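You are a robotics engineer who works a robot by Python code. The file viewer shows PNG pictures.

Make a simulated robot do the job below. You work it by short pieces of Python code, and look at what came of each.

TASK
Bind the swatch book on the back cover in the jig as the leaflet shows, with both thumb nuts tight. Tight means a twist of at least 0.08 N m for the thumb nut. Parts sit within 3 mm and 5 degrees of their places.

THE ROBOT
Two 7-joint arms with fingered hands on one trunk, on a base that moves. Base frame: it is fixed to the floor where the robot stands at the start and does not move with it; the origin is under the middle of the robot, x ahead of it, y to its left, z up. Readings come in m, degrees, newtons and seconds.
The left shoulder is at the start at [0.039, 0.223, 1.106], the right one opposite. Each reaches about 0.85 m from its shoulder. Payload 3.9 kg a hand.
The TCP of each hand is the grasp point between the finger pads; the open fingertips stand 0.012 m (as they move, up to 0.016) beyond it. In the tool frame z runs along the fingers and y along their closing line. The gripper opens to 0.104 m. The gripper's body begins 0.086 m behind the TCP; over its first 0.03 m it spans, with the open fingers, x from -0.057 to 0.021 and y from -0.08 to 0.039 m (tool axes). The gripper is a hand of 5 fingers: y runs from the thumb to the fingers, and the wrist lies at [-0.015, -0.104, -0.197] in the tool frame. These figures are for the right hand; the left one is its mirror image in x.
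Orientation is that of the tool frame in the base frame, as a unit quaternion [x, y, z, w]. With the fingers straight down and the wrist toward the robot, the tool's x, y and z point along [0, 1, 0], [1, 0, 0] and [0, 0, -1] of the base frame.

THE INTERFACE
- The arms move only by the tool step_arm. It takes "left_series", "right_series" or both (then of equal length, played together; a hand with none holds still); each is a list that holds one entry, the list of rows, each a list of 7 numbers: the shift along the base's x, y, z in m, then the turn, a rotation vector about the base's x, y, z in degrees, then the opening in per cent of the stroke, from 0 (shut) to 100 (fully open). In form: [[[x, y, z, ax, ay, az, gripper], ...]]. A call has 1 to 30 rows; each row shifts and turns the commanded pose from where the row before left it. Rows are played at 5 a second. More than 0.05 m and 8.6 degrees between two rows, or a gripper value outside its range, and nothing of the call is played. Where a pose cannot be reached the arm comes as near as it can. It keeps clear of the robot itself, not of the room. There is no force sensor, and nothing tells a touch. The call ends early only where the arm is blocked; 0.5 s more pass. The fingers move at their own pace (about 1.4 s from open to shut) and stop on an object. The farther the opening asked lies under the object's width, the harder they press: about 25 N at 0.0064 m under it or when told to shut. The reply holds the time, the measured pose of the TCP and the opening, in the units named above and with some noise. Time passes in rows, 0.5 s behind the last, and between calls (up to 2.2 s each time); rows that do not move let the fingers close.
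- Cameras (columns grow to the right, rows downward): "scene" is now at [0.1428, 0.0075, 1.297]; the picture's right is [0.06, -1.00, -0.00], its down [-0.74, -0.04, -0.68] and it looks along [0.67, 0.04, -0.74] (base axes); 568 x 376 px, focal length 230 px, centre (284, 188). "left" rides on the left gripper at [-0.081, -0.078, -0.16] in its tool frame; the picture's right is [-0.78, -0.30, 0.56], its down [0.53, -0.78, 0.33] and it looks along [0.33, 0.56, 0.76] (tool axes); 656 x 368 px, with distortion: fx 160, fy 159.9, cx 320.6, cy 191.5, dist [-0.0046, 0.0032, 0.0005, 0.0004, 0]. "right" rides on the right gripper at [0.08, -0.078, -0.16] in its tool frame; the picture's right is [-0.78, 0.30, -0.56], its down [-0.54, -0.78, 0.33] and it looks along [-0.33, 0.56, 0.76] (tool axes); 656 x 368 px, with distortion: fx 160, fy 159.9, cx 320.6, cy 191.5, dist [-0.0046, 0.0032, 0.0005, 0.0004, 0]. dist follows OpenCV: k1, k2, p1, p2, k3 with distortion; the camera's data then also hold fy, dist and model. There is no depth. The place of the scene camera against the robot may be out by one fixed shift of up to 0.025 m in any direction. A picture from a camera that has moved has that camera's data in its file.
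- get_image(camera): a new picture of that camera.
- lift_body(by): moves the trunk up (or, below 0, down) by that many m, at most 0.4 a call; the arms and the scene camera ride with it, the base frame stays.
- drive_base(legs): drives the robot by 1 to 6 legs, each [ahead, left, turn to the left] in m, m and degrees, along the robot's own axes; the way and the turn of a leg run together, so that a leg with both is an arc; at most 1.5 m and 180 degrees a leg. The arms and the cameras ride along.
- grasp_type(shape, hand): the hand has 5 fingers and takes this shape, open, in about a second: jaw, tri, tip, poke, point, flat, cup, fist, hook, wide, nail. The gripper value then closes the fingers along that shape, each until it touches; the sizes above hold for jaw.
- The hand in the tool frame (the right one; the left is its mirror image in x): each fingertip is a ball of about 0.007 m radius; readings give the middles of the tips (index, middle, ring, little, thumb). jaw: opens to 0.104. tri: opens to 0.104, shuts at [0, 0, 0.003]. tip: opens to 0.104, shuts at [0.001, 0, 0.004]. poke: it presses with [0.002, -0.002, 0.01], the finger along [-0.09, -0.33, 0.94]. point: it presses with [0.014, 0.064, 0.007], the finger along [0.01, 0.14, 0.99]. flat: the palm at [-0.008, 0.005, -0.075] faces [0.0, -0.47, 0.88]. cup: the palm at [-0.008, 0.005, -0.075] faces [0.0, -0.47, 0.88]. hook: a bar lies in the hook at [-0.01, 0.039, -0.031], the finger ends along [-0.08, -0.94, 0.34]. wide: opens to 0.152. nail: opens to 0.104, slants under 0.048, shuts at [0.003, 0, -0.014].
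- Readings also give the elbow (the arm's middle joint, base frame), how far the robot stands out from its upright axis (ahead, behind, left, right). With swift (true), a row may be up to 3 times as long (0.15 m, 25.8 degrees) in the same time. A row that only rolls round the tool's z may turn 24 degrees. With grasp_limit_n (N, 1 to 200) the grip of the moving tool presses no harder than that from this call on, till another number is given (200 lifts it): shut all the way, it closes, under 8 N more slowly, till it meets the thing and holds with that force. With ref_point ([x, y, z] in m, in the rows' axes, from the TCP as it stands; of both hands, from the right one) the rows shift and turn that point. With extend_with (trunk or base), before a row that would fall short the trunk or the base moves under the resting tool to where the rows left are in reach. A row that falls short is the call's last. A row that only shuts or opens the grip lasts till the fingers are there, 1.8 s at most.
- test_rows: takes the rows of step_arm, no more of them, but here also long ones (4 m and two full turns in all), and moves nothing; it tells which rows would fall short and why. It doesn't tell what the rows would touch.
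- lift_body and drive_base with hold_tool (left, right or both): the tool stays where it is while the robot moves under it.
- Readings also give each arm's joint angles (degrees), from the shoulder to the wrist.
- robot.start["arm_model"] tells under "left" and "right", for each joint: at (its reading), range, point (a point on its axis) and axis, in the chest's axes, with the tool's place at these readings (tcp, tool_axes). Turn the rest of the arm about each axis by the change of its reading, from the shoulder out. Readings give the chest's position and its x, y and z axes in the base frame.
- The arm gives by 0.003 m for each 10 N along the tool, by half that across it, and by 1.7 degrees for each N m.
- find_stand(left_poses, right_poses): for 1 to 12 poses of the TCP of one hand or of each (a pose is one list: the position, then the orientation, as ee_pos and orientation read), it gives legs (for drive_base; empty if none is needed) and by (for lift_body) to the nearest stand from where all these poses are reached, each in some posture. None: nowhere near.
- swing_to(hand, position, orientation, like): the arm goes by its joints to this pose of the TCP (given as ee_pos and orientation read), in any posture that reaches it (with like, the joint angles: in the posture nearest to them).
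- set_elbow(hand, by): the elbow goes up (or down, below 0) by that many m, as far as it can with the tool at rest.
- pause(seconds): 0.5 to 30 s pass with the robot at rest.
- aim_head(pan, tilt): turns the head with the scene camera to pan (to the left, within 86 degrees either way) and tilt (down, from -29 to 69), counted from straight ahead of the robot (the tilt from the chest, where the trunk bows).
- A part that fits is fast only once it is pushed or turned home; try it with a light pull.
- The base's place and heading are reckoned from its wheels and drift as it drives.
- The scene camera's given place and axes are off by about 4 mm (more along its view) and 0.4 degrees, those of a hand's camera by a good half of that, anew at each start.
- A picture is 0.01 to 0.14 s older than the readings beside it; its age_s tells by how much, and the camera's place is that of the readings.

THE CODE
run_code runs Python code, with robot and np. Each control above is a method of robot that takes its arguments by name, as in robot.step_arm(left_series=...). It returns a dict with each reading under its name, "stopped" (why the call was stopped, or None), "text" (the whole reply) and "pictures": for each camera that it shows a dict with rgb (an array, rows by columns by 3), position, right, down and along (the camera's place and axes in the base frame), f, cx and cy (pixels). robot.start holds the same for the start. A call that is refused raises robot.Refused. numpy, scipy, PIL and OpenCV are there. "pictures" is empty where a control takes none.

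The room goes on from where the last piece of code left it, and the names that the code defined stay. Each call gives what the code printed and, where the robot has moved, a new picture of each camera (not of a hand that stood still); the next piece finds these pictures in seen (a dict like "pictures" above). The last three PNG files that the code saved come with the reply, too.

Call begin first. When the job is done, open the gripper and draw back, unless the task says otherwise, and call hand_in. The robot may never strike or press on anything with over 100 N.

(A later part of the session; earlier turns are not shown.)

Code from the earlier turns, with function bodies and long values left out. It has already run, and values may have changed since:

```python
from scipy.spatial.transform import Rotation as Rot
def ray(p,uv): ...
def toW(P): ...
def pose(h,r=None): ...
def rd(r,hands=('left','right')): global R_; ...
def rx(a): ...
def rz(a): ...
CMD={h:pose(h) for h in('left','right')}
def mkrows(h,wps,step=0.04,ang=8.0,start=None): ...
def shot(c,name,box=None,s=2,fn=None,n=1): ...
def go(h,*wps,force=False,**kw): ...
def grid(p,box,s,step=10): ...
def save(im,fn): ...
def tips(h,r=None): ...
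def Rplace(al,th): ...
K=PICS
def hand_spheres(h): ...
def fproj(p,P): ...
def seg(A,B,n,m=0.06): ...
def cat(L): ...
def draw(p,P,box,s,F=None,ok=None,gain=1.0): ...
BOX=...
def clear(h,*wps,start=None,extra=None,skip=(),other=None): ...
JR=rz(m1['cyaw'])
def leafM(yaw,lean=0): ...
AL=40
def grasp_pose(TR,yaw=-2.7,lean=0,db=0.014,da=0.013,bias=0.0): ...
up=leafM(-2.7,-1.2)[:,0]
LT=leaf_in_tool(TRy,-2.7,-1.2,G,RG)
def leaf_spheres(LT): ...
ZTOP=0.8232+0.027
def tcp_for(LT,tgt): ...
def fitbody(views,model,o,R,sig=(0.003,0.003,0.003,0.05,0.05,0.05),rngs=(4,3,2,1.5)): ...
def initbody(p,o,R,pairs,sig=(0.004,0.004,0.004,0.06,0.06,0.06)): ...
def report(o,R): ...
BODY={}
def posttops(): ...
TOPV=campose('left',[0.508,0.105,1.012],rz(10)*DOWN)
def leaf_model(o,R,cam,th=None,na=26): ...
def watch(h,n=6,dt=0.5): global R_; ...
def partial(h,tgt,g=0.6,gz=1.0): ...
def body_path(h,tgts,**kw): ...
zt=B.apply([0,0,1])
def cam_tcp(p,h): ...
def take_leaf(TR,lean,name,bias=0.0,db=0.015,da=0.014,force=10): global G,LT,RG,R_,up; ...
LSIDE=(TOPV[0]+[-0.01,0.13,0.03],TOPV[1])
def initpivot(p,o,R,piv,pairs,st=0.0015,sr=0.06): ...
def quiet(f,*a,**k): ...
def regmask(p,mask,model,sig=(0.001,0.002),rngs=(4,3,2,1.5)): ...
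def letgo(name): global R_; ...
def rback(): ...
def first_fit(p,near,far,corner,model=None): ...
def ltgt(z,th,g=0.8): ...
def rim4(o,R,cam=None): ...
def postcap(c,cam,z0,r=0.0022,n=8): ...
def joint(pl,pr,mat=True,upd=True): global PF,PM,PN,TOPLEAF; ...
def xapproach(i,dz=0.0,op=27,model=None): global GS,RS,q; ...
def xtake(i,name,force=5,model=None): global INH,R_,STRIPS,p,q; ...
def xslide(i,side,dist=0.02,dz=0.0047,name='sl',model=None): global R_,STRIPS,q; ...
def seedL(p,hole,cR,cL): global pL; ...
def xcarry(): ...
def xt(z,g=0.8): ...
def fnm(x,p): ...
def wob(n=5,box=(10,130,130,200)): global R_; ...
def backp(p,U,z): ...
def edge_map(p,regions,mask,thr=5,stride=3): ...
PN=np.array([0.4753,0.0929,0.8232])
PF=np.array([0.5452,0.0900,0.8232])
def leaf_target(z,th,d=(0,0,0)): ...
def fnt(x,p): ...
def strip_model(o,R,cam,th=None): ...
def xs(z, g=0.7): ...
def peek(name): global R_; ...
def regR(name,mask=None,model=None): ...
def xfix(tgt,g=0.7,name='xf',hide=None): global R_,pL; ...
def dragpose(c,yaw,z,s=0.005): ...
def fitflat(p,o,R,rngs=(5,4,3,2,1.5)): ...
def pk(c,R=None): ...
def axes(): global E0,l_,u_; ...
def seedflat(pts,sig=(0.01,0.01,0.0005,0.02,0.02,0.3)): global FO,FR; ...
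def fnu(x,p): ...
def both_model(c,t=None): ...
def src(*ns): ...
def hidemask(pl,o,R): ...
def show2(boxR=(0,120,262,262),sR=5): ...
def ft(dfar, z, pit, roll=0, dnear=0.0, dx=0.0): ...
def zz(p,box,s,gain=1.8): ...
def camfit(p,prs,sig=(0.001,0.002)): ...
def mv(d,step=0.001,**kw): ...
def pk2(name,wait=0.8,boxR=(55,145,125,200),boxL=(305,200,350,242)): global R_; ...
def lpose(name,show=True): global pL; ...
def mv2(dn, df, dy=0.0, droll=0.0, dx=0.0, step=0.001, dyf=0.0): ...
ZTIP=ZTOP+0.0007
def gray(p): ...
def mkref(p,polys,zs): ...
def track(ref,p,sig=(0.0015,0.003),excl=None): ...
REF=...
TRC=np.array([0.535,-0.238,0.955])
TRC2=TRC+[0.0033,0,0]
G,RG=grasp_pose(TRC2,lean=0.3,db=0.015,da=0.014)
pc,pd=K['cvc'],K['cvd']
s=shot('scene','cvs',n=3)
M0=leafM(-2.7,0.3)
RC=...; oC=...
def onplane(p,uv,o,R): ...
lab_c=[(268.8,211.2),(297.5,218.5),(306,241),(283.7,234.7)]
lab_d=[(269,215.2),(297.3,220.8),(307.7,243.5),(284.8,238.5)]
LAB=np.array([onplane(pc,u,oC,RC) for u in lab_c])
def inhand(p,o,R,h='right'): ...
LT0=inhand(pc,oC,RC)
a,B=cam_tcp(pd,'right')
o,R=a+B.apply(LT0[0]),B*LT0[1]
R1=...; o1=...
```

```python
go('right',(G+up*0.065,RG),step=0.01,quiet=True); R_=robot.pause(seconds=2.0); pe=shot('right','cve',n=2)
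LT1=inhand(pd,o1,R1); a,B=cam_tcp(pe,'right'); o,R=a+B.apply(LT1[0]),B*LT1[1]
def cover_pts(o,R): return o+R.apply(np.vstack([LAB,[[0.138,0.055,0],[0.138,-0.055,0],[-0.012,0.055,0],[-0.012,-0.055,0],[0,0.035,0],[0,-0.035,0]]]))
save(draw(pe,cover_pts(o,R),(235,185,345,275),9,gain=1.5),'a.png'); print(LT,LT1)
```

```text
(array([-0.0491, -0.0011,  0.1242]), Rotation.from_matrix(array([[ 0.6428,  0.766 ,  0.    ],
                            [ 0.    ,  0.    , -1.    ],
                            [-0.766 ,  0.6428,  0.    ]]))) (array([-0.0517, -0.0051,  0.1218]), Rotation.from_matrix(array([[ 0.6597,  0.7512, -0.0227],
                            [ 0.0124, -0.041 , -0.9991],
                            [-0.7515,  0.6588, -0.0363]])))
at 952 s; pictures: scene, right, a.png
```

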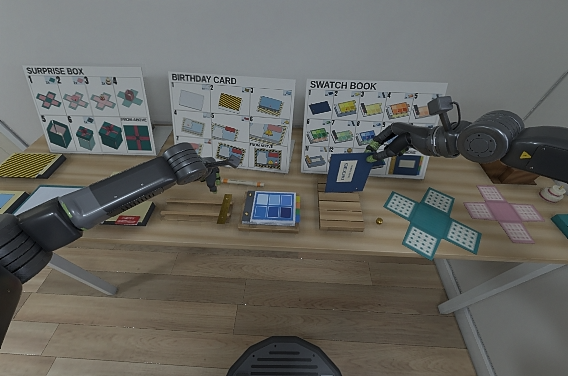

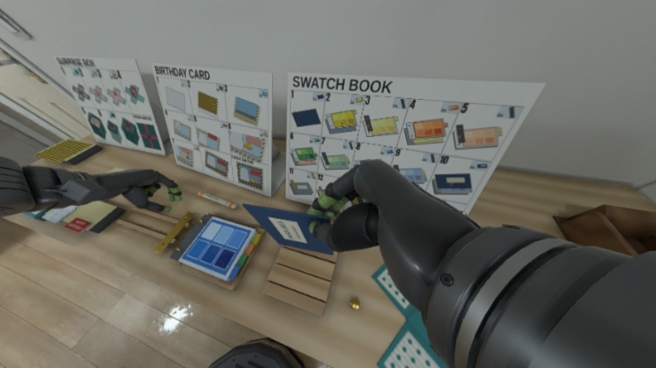

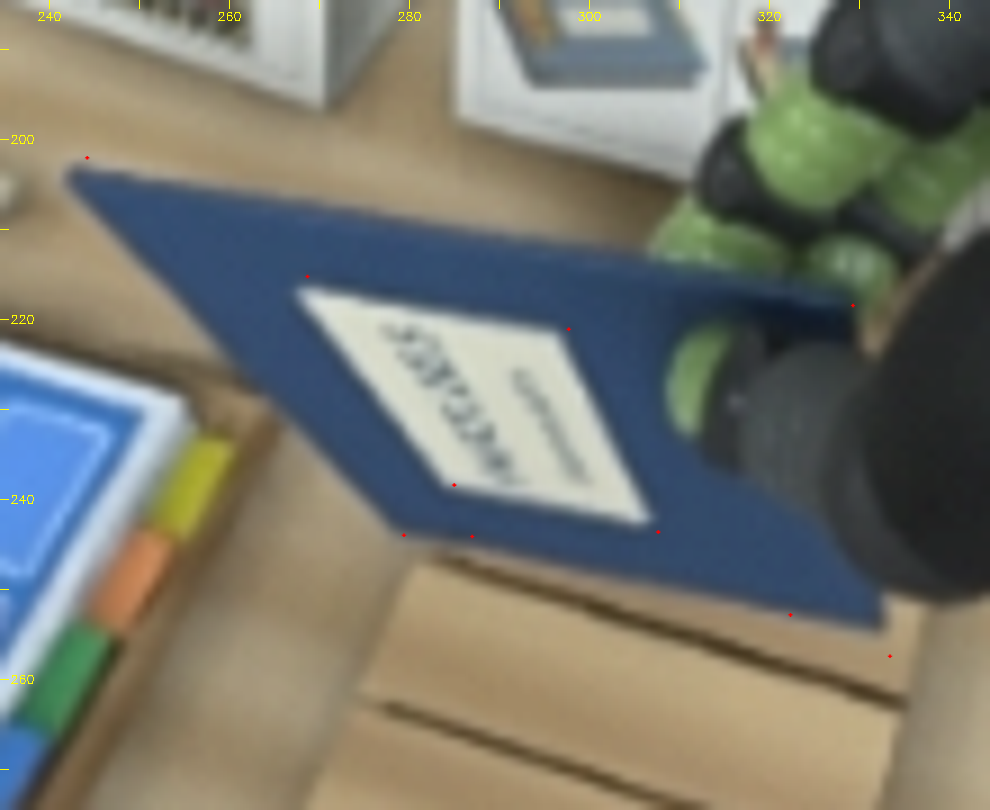

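```python
R_=robot.pause(seconds=3.0); pf=shot('right','cvf',n=2)
def labfit(p,o,R,rngs=(3,2,1.5)):
    def mod_(o,R,c):
        P=o+R.apply(LAB); Q=lambda a,b,n=0:o+R.apply([a,b,n])
        return cat([seg(P[i],P[(i+1)%4],12,0.1) for i in range(4)]+[seg(Q(0.138,0.055),Q(-0.012,0.055),20,0.05),seg(Q(0.138,0.055,-0.002),Q(0.138,-0.015,-0.002),14,0.05)])
    return fitbody([(p,np.zeros((368,656),np.uint8))],mod_,o,R,sig=(0.003,0.003,0.003,0.06,0.06,0.06),rngs=rngs)
res={}
for nm in('cvd','cve','cvf'):
    q=K[nm]; a,B=cam_tcp(q,'right'); o,R=labfit(q,a+B.apply(LT1[0]),B*LT1[1]); L_=inhand(q,o,R); res[nm]=L_
    print(nm,L_[0]*1000,(LT0[1].inv()*L_[1]).as_rotvec(degrees=True))
save(draw(pf,cover_pts(o,R),(235,185,345,275),9,gain=1.5),'a.png')
```

```text
body n 82 med 0.07 sd mm [0.4  0.62 1.24] deg [0.37 0.2  0.24]
cvd [-52.5118  -5.4655 120.7988] [2.1002 0.3178 3.0588]
body n 82 med 0.08 sd mm [0.4  0.62 1.25] deg [0.36 0.19 0.24]
cve [-50.3071  -4.0623 121.6315] [ 4.2267 -1.1666  1.9665]
body n 81 med 0.08 sd mm [0.4  0.62 1.24] deg [0.37 0.2  0.24]
cvf [-50.1757  -4.393  121.4539] [ 3.7565 -0.8651  2.0141]
at 955 s; pictures: scene, a.png
```

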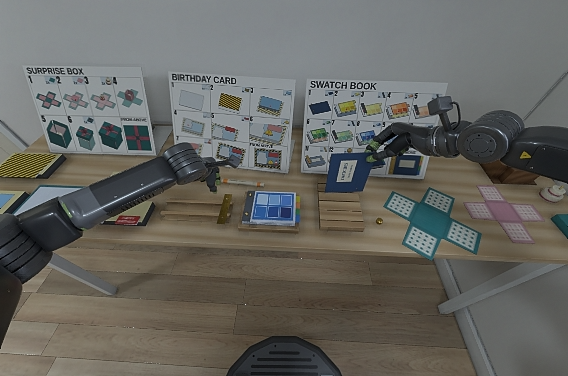

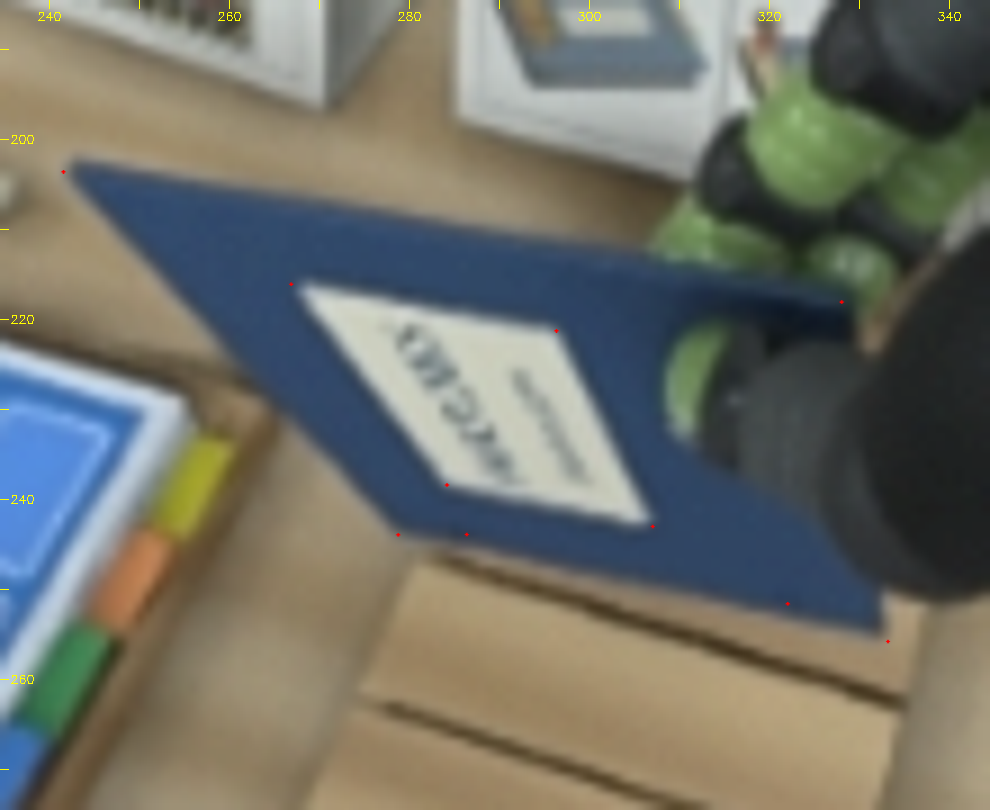

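```python
LT=res['cvf']
go('left',LSIDE,step=0.03,quiet=True)
w=[(G+up*0.19,RG),(np.array([0.49,-0.10,1.13]),rx(-55)*JR*Rplace(AL,0)),tcp_for(LT,leaf_target(0.96,30)),tcp_for(LT,leaf_target(0.89,12))]
b=clear('right',*w[1:],start=w[0],extra=leaf_spheres(LT),other=LSIDE); print(w[2][0],w[3][0])
assert min(v[0] for v in b.values())>0.008
go('right',w[0],step=0.02,quiet=True); go('right',*w[1:3],step=0.02,ang=5); R_=robot.pause(seconds=1.0)
q=shot('right','cvg',n=2); q=K['cvg']; a,B=cam_tcp(q,'right'); o,R=labfit(q,a+B.apply(LT[0]),B*LT[1],rngs=(6,4,3,2,1.5)); L_=inhand(q,o,R)
print(L_[0]*1000,(LT0[1].inv()*L_[1]).as_rotvec(degrees=True)); report(o,R)
save(draw(q,cover_pts(o,R),(235,185,345,275),9,gain=1.5),'a.png')
```

```text
clear {'rack': (0.022, 0, 10), 'posts': (0.034, 2, 11)}
[ 0.4629 -0.0155  1.0201] [ 0.4624 -0.0287  0.9135]
right [ 0.4594 -0.0155  1.0202] y [-0.092 -0.495 -0.864] z [ 0.676  0.606 -0.419] op 0.0 tri [106.1, 27.7, -105.2, 121.9, -115.3, 68.2, 48.1]
   err mm [-3.5 -0.   0.1] deg [-0.3  0.6  0.5]
body n 68 med 0.25 sd mm [1.34 1.25 1.35] deg [0.24 0.55 0.59]
[-58.729    3.6934 115.7873] [-0.5538 -3.8198  6.2858]
near hole - post xy mm [-17.35  -3.49] z above top 106.06
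far hole - post xy mm [-17.7   -0.91] z above top 98.1
rel flat rotvec [-33.2    5.63   4.29]
at 966 s; pictures: scene, right, left, a.png
```

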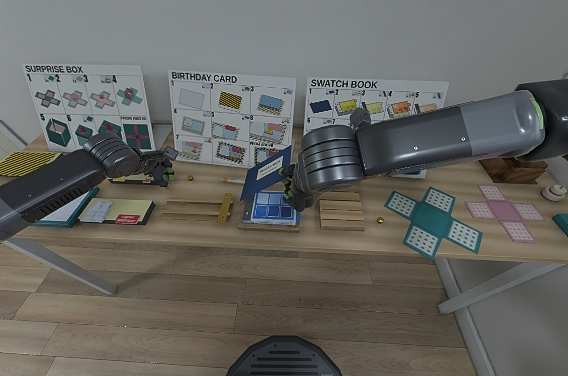

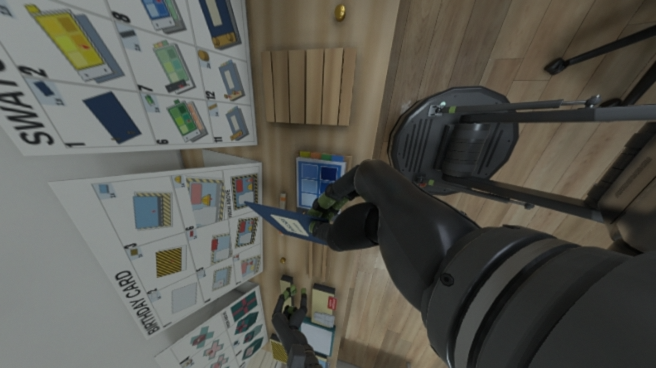

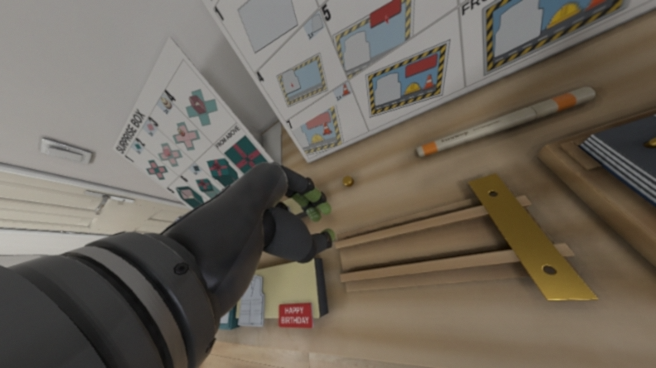

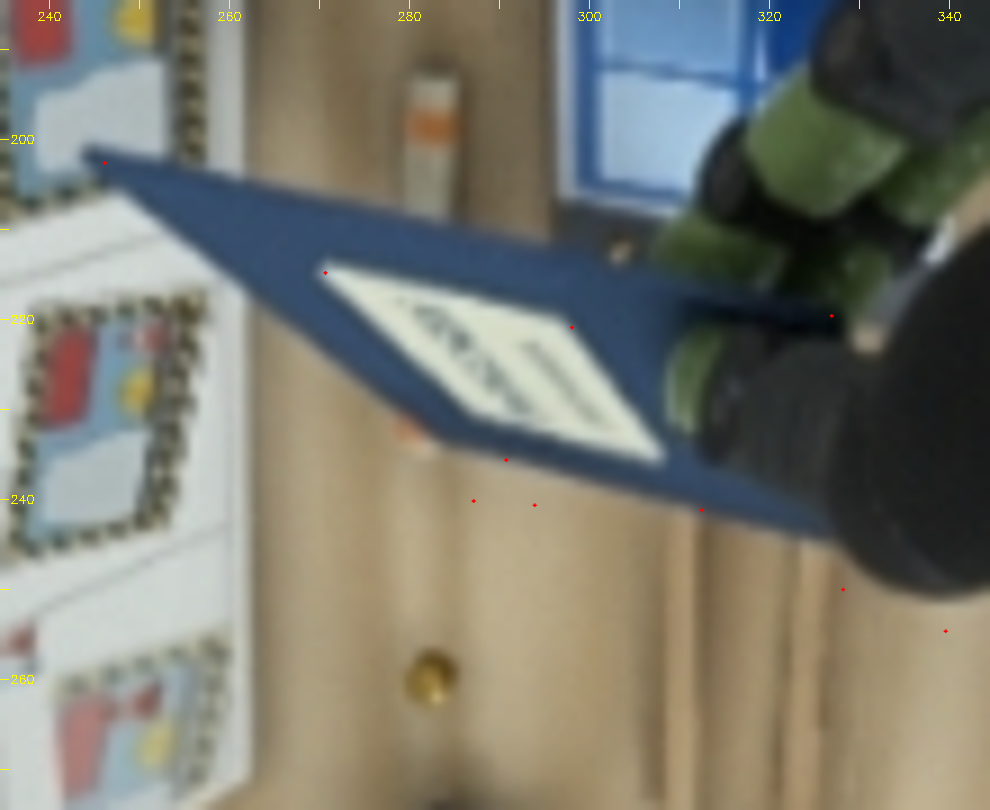

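```python
def labseed(q,pts,extra=(),L0=None):
    L0=L0 or LT; a,B=cam_tcp(q,'right'); o,R=a+B.apply(L0[0]),B*L0[1]
    o,R=initpivot(q,o,R,a,list(zip(LAB,pts))+list(extra),st=0.002,sr=0.2); return o,R
o,R=labseed(q,[(269.7,213.3),(297.3,219.8),(308.7,236),(286.3,230.3)],[((0.138,0.055,0),(244,202)),((-0.012,0.055,0),(283,233.3))])
o,R=labfit(q,o,R); L_=inhand(q,o,R); print(L_[0]*1000,(LT0[1].inv()*L_[1]).as_rotvec(degrees=True)); report(o,R)
R_=robot.pause(seconds=3.0); shot('right','cvh',n=2); q=K['cvh']; a,B=cam_tcp(q,'right')
o,R=labfit(q,a+B.apply(L_[0]),B*L_[1]); L_=inhand(q,o,R); print(L_[0]*1000,(LT0[1].inv()*L_[1]).as_rotvec(degrees=True)); report(o,R)
save(draw(q,cover_pts(o,R),(235,185,345,275),9,gain=1.5),'a.png'); watch('right',1)
```

```text
pivot [-1.3 -0.2  0.4  0.3  0.5 -0.2  1.7  0.  -0.2 -0.5 -1.   0.2] [-7.   2.6 -2.1]
body n 82 med 0.04 sd mm [0.88 1.15 1.29] deg [0.21 0.34 0.43]
[-50.2775  11.999  120.6352] [ 0.5404 -7.7761  2.5708]
near hole - post xy mm [-8.74 -8.3 ] z above top 97.54
far hole - post xy mm [-8.88 -8.95] z above top 92.97
rel flat rotvec [-37.31   3.67   1.05]
body n 82 med 0.05 sd mm [0.88 1.14 1.29] deg [0.21 0.35 0.43]
[-49.6356  12.0034 119.7029] [-0.0934 -7.8357  2.4525]
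near hole - post xy mm [-8.98 -8.95] z above top 98.39
far hole - post xy mm [ -9.19 -10.14] z above top 93.24
rel flat rotvec [-37.37   4.27   0.78]
[  8.8   3.4   3.6 -10.5   6.5   4.1   0.1  -8.1   2.4] 0.0
at 970 s; pictures: scene, a.png
```

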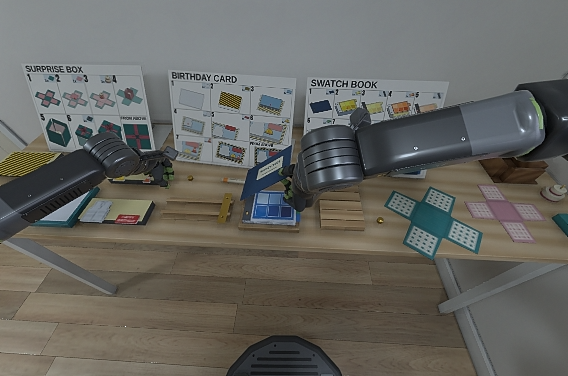

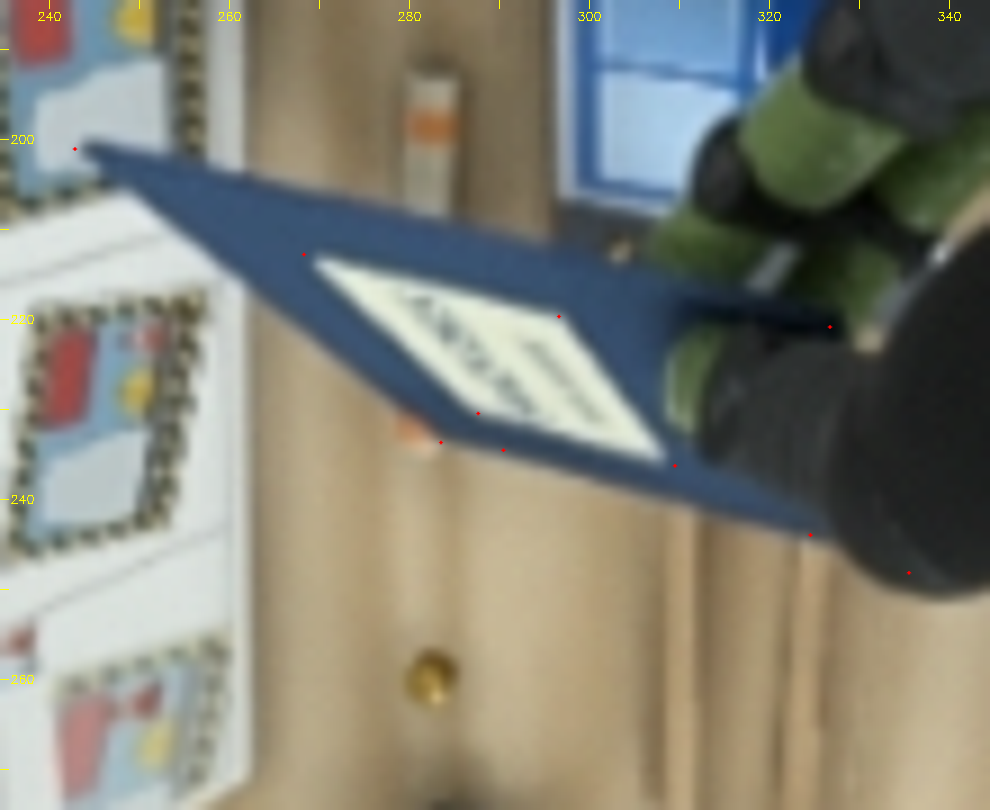

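```python
LT=L_
def droop(LT,d):
    # more droop about the tool's x axis through the pinch
    D=Rot.from_rotvec([-np.radians(d),0,0]); c=np.array([0,0,0.003]); return c+D.apply(LT[0]-c),D*LT[1]
print((LT0[1].inv()*droop(LT,2)[1]).as_rotvec(degrees=True))
LTd=droop(LT,1.7)
print(hand_spheres('right').round(3)); print(BOX)
for z,th in((0.89,15),(0.853,15),(0.845,17),(0.845,19)):
    t=tcp_for(LTd,leaf_target(z,th)); print(z,th,t[0],t[1].apply([0,0,1])); clear('right',t,start=t)
    rows,_,_=mkrows('right',[t],0.15,25); print(robot.test_rows(right_series=[rows])['text'].split('\n')[0][:300])
```

```text
[-1.3943 -9.3539  2.5279]
[[ 0.     0.     0.     0.014]
 [-0.005  0.02  -0.025  0.022]
 [-0.02   0.015 -0.06   0.035]
 [-0.035  0.005 -0.06   0.028]
 [ 0.    -0.03  -0.045  0.025]
 [-0.015 -0.02  -0.1    0.048]
 [-0.015 -0.06  -0.15   0.048]
 [-0.015 -0.104 -0.197  0.06 ]
 [ 0.085 -0.085 -0.172  0.038]
 [ 0.05  -0.1   -0.19   0.03 ]]
{'rack': ([0.457, -0.243, 0.8], [0.612, -0.122, 0.972]), 'table': ([0.39, -1, 0.7], [1.0, 1.05, 0.802]), 'jig': ([0.44, -0.06, 0.8], [0.575, 0.117, 0.823]), 'posts': ([0.472, 0.085, 0.8], [0.549, 0.096, 0.851]), 'strips': ([0.455, 0.14, 0.8], [0.58, 0.365, 0.819]), 'block': ([0.44, 0.39, 0.8], [0.68, 0.62, 0.83])}
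0.89 15 [ 0.4625 -0.0263  0.9181] [ 0.6966  0.7142 -0.0684]
clear {'rack': (0.036, 0, 5)}
every row is in reach
0.853 15 [ 0.4625 -0.0263  0.8811] [ 0.6966  0.7142 -0.0684]
clear {'rack': (0.018, 0, 8), 'table': (0.031, 0, 2), 'jig': (0.017, 0, 1)}
every row is in reach
0.845 17 [ 0.4625 -0.0252  0.8772] [ 0.6965  0.7113 -0.0943]
clear {'rack': (0.019, 0, 8), 'table': (0.029, 0, 2), 'jig': (0.014, 0, 1)}
every row is in reach
0.845 19 [ 0.4626 -0.024   0.8814] [ 0.6963  0.7076 -0.1201]
clear {'rack': (0.022, 0, 8), 'table': (0.034, 0, 2), 'jig': (0.019, 0, 1)}
every row is in reach
at 970 s; pictures: scene
```

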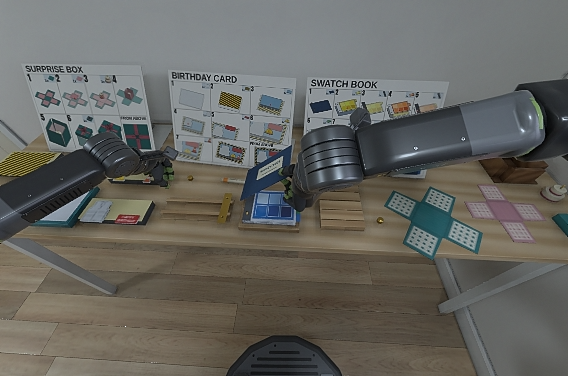

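```python
BOX['rack']=([0.457,-0.243,0.8],[0.612,-0.122,0.824])
t=tcp_for(LTd,leaf_target(0.885,15))
go('right',t,step=0.015,ang=4); R_=robot.pause(seconds=0.8)
shot('right','cvi',n=2); q=K['cvi']; a,B=cam_tcp(q,'right')
o,R=labfit(q,a+B.apply(LTd[0]),B*LTd[1],rngs=(4,3,2,1.5)); L_=inhand(q,o,R); print(L_[0]*1000,(LT0[1].inv()*L_[1]).as_rotvec(degrees=True)); report(o,R)
save(draw(q,cover_pts(o,R),(235,185,345,275),8,gain=1.5),'b.png'); BODY['right']=(o,R)
go('left',TOPV,step=0.03,quiet=True); R_=robot.pause(seconds=0.8)
shot('left','cv1',n=3); p=track(REF,K['cv1'])
save(draw(p,np.vstack([cover_pts(o,R),posttops(),p['static']]),(390,110,656,368),4,gain=1.5),'a.png')
```

```text
right [ 0.4601 -0.0284  0.9117] y [ 0.016 -0.122 -0.992] z [ 0.69   0.72  -0.078] op 0.0 tri [77.7, 40.5, -107.7, 121.8, -161.6, 45.7, 63.4]
   err mm [-2.4 -2.1 -1.4] deg [-0.5  0.2  0.5]
body n 82 med 0.08 sd mm [1.05 1.63 0.79] deg [0.18 0.25 0.59]
[-49.4295  16.139  118.761 ] [-1.4681 -9.4574  2.7301]
near hole - post xy mm [-5.35 -2.3 ] z above top 32.24
far hole - post xy mm [-5.29 -1.46] z above top 31.59
rel flat rotvec [-16.05   0.38   1.12]
track [-0.6  1.2 -0.2  5.2 -0.2 -0.7] n 71 med px 0.03
at 976 s; pictures: scene, right, left, b.png, a.png
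```

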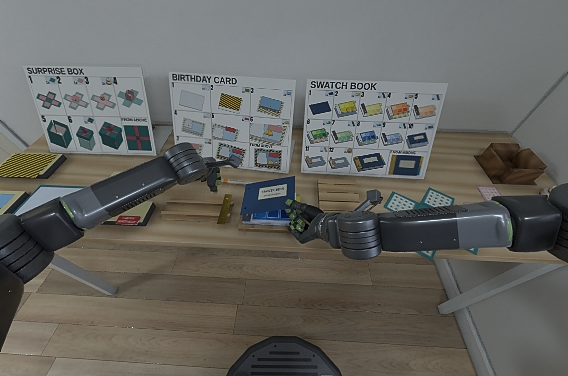

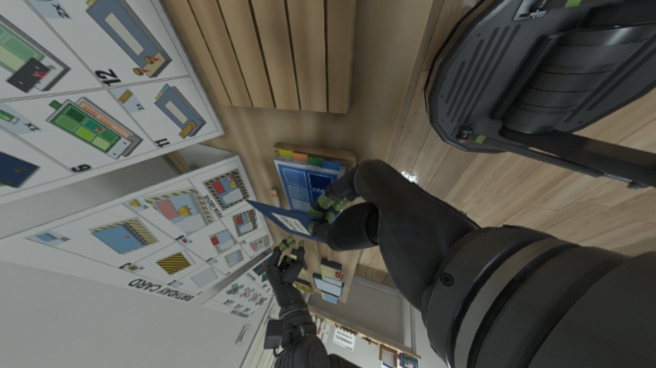

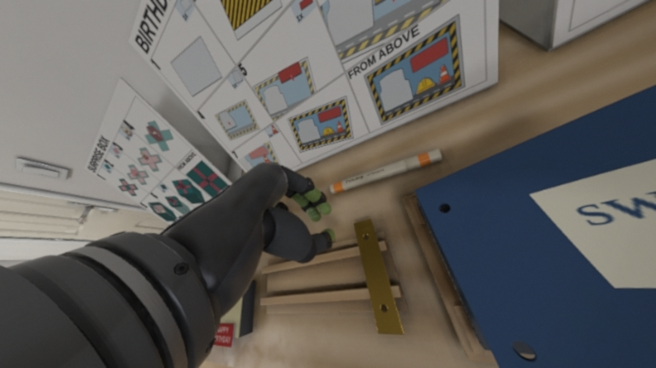

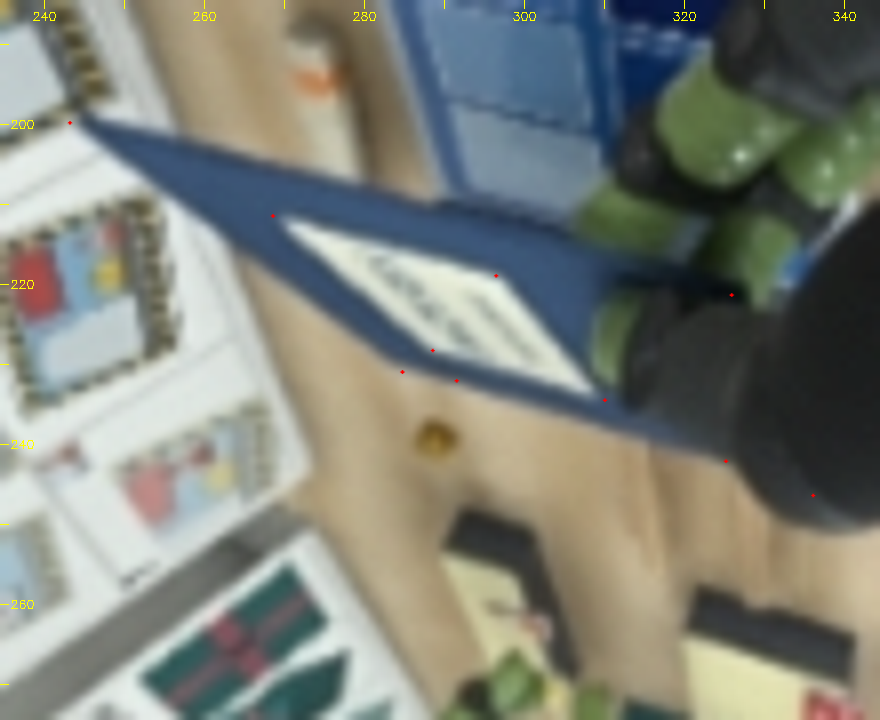

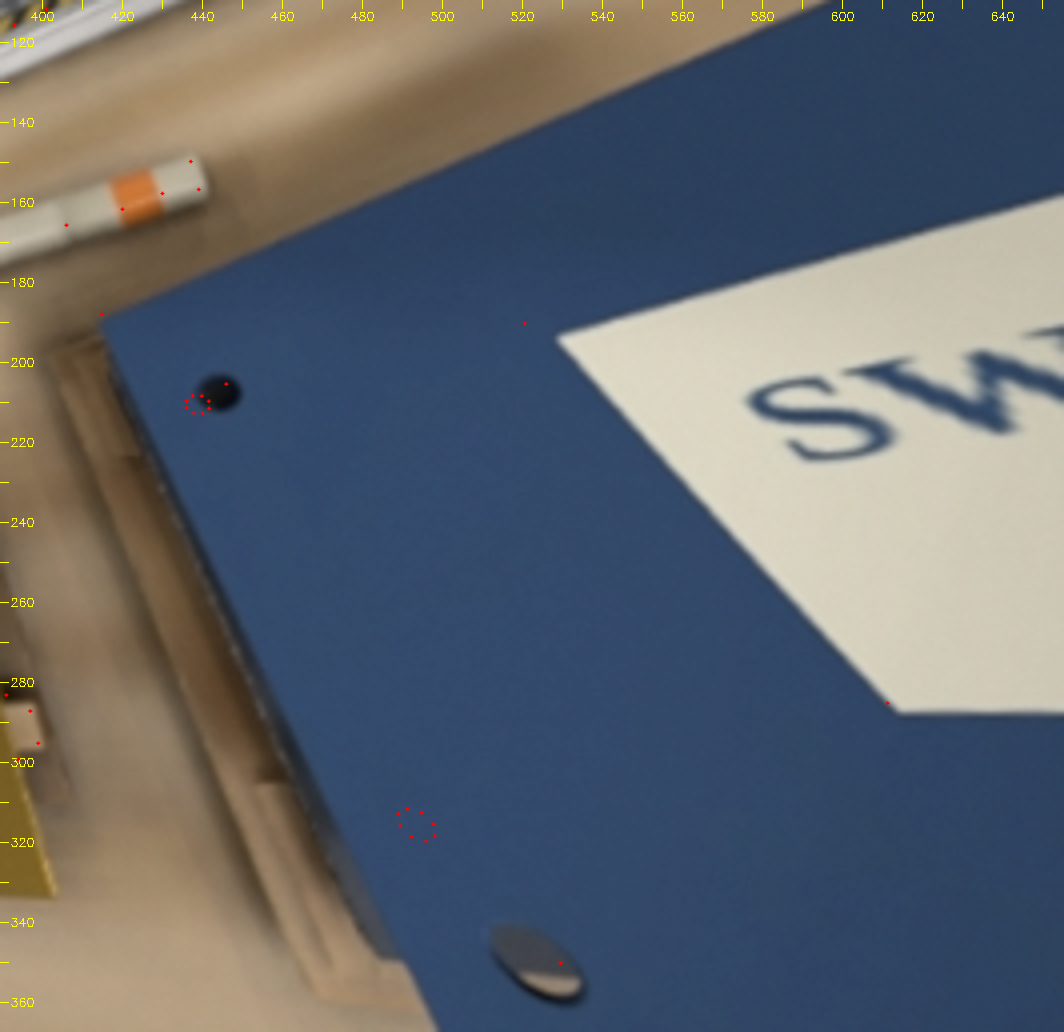

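```python
cover_model=lambda o,R,c: leaf_model(o,R,c,th=0.002)
first_fit(p,(523.8,350.3),(444.2,207.6),(414,189.8),model=cover_model)
def lookc(name,holes=None,wait=0.7,rngs=(4,3,2,1.5),fit=True):
    global R_,pC
    R_=robot.pause(seconds=wait); shot('left',name,n=3); p=pC=track(REF,K[name]); o,R=BODY['right']
    if holes: o,R=initbody(p,o,R,[((0,k*0.035,0),h_) for k,h_ in zip((-1,1),holes)],(0.004,0.004,0.002,0.01,0.01,0.04))
    if fit: o,R=fitbody([(p,'left')],cover_model,o,R,sig=(0.003,0.003,0.0015,0.03,0.03,0.04),rngs=rngs)
    report(o,R); BODY['right']=(o,R); print('tcp z',pose('right')[0][2].round(4))
    tp=np.array([[PN[0],PN[1],ZTIP],[PF[0],PF[1],ZTIP]]); uv=fproj(p,tp); hv=fproj(p,o+R.apply([[0,-0.035,0],[0,0.035,0]])); print('post tips px',uv.round(1).tolist(),'holes px',hv.round(1).tolist())
    P=np.vstack([cover_model(o,R,p['position'])[0],tp])
    im=draw(p,P,(390,130,656,368),2.8,gain=1.4)
    zs=[zz(p,(int(u[0])-16,int(u[1])-14,int(u[0])+17,int(u[1])+14),11.9,1.8) for u in ((uv+hv)/2)[::-1]]
    z=np.vstack(zs); h=min(im.shape[0],z.shape[0]); save(np.hstack([im[:h],z[:h]]),'a.png')
body_path('right',[leaf_target(ZTOP+0.014,15)],step=0.004,ang=1.5); lookc('cv2',rngs=(6,4,3,2,1.5))
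```

```text
pivot [ 0.1 -0.1 -0.  -0.3 -0.1  0.3] [ 0.1  1.1 -0.5]
body n 75 med 0.09 sd mm [0.13 0.04 0.15] deg [0.3  0.54 0.08]
near hole - post xy mm [-5.99 -0.62] z above top 29.4
far hole - post xy mm [-5.93 -0.13] z above top 29.62
rel flat rotvec [-15.8   -0.28   0.73]
right [ 0.4658 -0.0268  0.8951] y [ 0.011 -0.106 -0.994] z [ 0.69   0.72  -0.069] op 0.0 tri [73.2, 40.2, -105.8, 118.6, -163.7, 43.5, 62.2]
   err mm [-1.9 -0.7 -0.9] deg [-0.4  0.3  0.9]
track [-0.6  1.1 -0.2  5.  -0.2 -0.7] n 71 med px 0.03
body n 79 med 0.19 sd mm [0.14 0.05 0.26] deg [0.36 0.66 0.09]
near hole - post xy mm [2.26 1.02] z above top 14.42
far hole - post xy mm [2.25 0.16] z above top 13.9
rel flat rotvec [-15.33   0.47  -0.28]
tcp z 0.8951
post tips px [[493.7, 315.8], [438.7, 210.3]] holes px [[495.1, 317.3], [437.1, 203.5]]
at 979 s; pictures: scene, right, a.png
```

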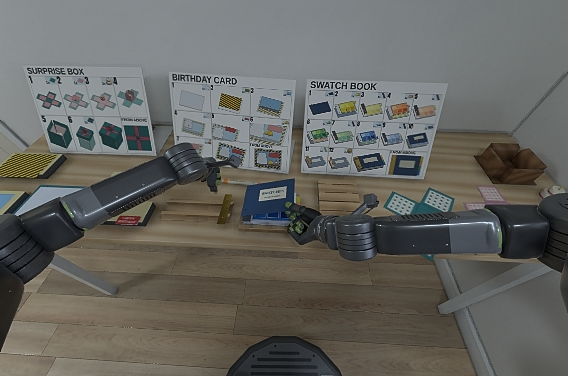

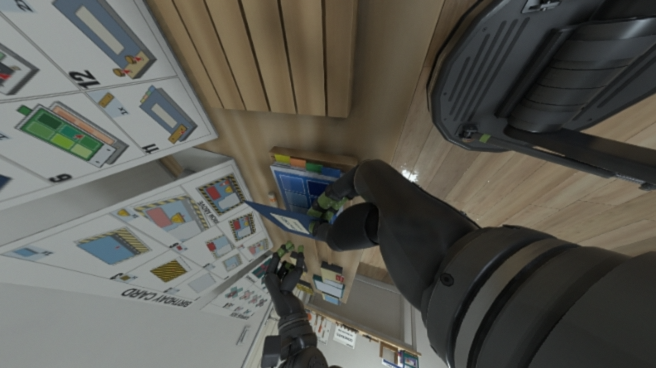

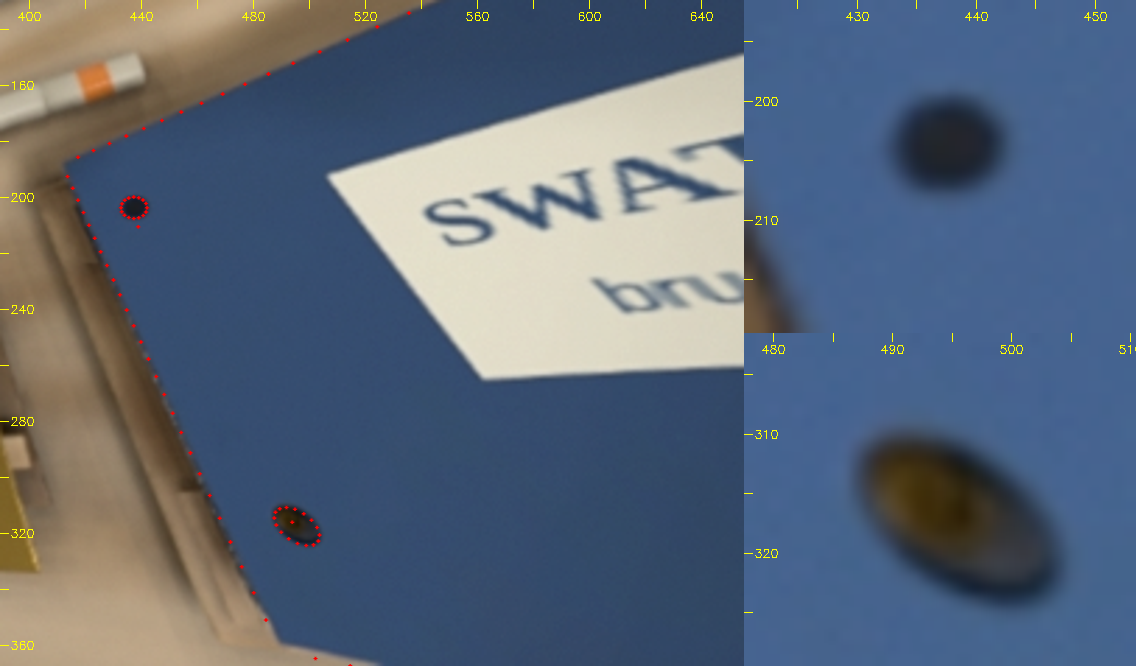

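```python
def ctgt(z,th,g=0.8,dy=0.0004): return partial('right',leaf_target(z,th,np.array([0,dy,0])),g)
body_path('right',[ctgt(ZTOP+0.008,15)],step=0.002,ang=1); lookc('cv3')
```

```text
right [ 0.4644 -0.0273  0.8882] y [ 0.024 -0.102 -0.994] z [ 0.684  0.727 -0.058] op 0.0 tri [67.9, 41.2, -101.0, 118.1, -164.4, 43.2, 57.9]
   err mm [-2.5 -0.5 -0.9] deg [-0.4 -0.   0.8]
track [-0.5  1.1 -0.3  5.1 -0.3 -0.7] n 71 med px 0.03
body n 79 med 0.13 sd mm [0.14 0.04 0.25] deg [0.34 0.66 0.09]
near hole - post xy mm [-1.7   1.12] z above top 10.96
far hole - post xy mm [-1.65  1.56] z above top 9.78
rel flat rotvec [-14.11   0.87   0.84]
tcp z 0.8882
post tips px [[493.5, 315.7], [438.6, 210.2]] holes px [[498.1, 324.4], [437.6, 210.0]]
at 980 s; pictures: scene, right, a.png
```

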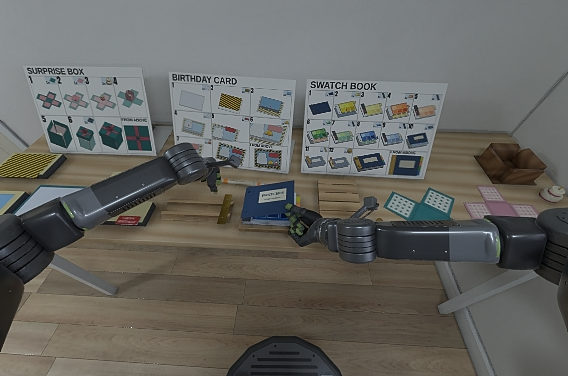

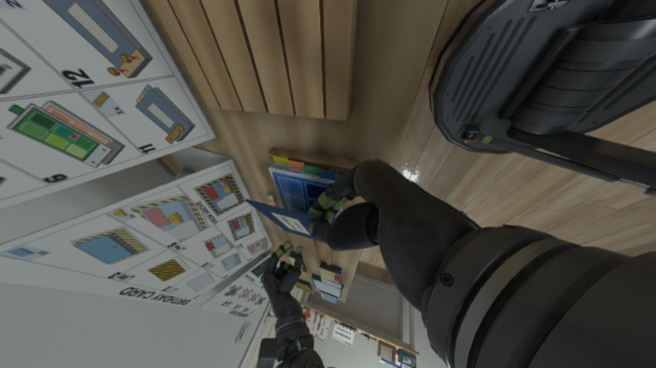

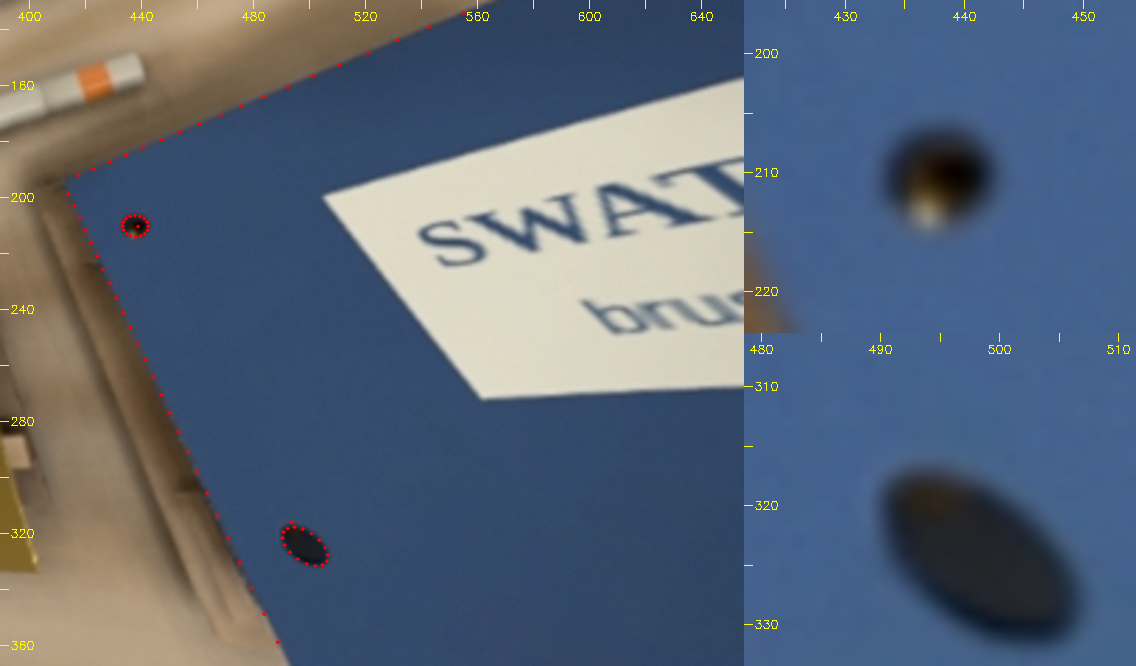

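```python
print(toW(R_['right_elbow']),[j['range'] for j in robot.start['arm_model']['right']['joints']] if 'joints' in robot.start['arm_model']['right'] else robot.start['arm_model']['right'].keys())
R_=robot.set_elbow(hand='right',by=-0.04); rd(R_,('right',)); print(toW(R_['right_elbow']),(pose('right')[0]-CMD['right'][0])*1000)
lookc('cv4',rngs=(6,4,3,2,1.5))
```

```text
[ 0.2579 -0.4346  1.0871] dict_keys(['at', 'range', 'point', 'axis', 'slides', 'tcp', 'tool_axes'])
right [ 0.4646 -0.0272  0.8882] y [ 0.024 -0.102 -0.994] z [ 0.689  0.723 -0.058] op 0.0 tri [57.3, 41.9, -88.2, 118.3, -160.3, 46.1, 46.0]
[ 0.2359 -0.4375  1.0506] [-2.2393 -0.3564 -0.8814]
track [-0.6  1.1 -0.2  5.2 -0.2 -0.7] n 71 med px 0.03
body n 79 med 0.12 sd mm [0.14 0.04 0.24] deg [0.34 0.65 0.09]
near hole - post xy mm [-1.82  1.17] z above top 10.77
far hole - post xy mm [-1.78  1.66] z above top 9.5
rel flat rotvec [-14.16   0.95   0.89]
tcp z 0.8881
post tips px [[493.8, 315.9], [438.8, 210.3]] holes px [[498.3, 324.7], [437.7, 210.3]]
at 982 s; pictures: scene, a.png
```

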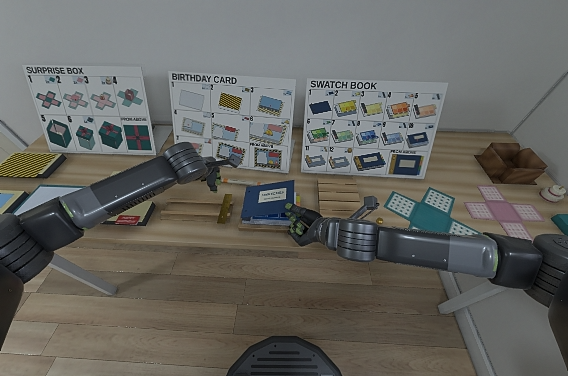

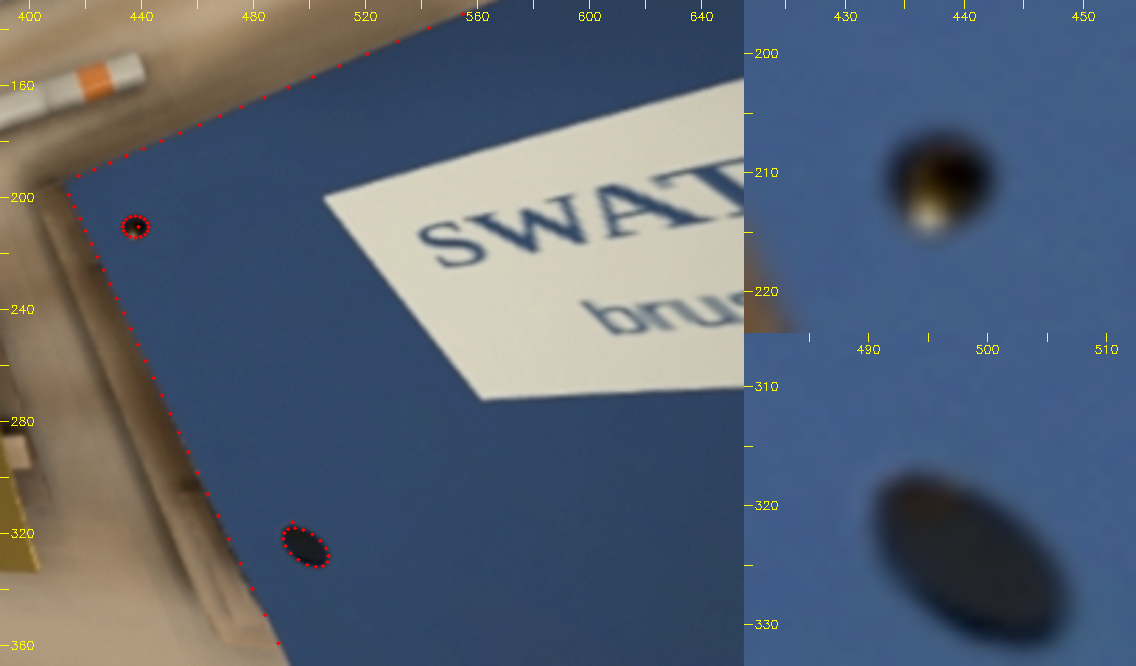

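```python
def cmv(d,yaw=0.0,dth=0.0,step=0.0012):
    o,R=BODY['right']; body_path('right',[(o+np.array(d)/1000,rz(yaw)*JR*rx(-dth)*JR.inv()*R)],step=step,ang=0.7,quiet=True)
cmv((1.1,-0.6,-3.5),yaw=-0.2); lookc('cv5')
```

```text
track [-0.6  1.1 -0.2  5.1 -0.3 -0.7] n 71 med px 0.03
body n 82 med 0.11 sd mm [0.11 0.04 0.19] deg [0.32 0.48 0.08]
near hole - post xy mm [1.06 0.03] z above top 4.91
far hole - post xy mm [ 1.04 -1.19] z above top 4.43
rel flat rotvec [-14.66   0.48  -0.58]
tcp z 0.8858
post tips px [[493.6, 315.8], [438.7, 210.3]] holes px [[494.2, 315.4], [439.7, 207.5]]
at 984 s; pictures: scene, right, a.png
```

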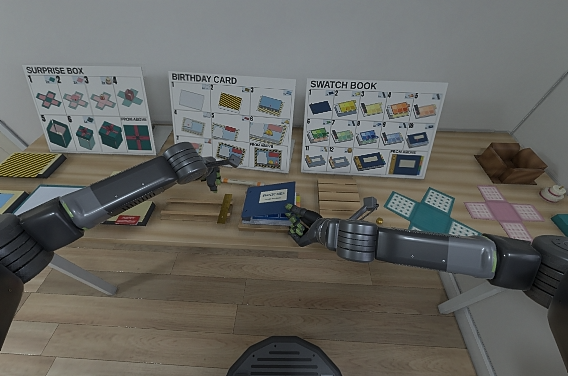

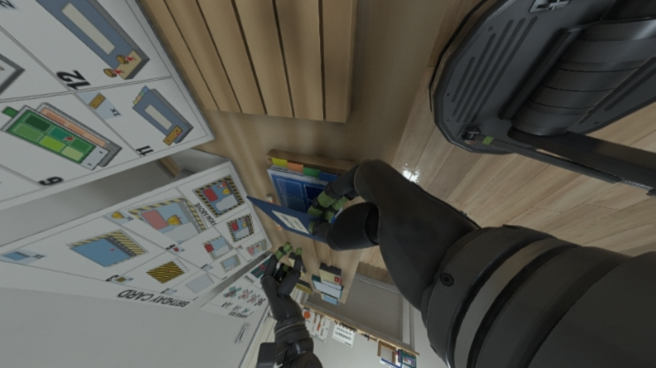

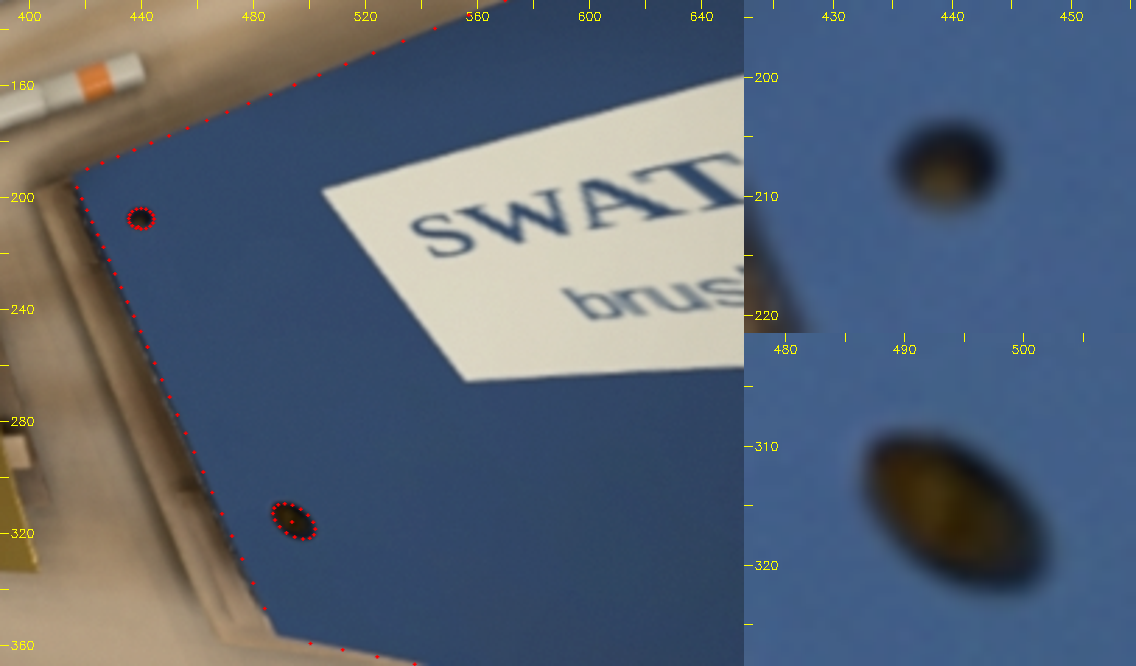

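```python
shot('right','cv5R',n=2)
cmv((-0.3,0.1,-1.0),yaw=0.1); lookc('cv6'); shot('right','cv6R',n=2)
for nm in('cv5R','cv6R'):
    q=K[nm]; a,B=cam_tcp(q,'right'); o,R=quiet(labfit,q,a+B.apply(L_[0]),B*L_[1]); l=inhand(q,o,R); print(nm,l[0]*1000,(LT0[1].inv()*l[1]).as_rotvec(degrees=True))
```

```text
track [-0.6  1.1 -0.2  5.1 -0.2 -0.7] n 71 med px 0.03
body n 79 med 0.16 sd mm [0.12 0.05 0.2 ] deg [0.35 0.49 0.09]
near hole - post xy mm [1.04 0.63] z above top 4.26
far hole - post xy mm [ 1.   -0.81] z above top 3.77
rel flat rotvec [-14.9    0.5   -0.75]
tcp z 0.8835
post tips px [[493.7, 315.8], [438.8, 210.3]] holes px [[492.7, 315.3], [439.3, 207.9]]
cv5R [-48.467   16.6026 118.24  ] [-3.9395 -8.8548  2.2183]
cv6R [-48.4838  16.2514 118.6808] [-3.7969 -8.6596  2.1739]
at 985 s; pictures: scene, a.png
```

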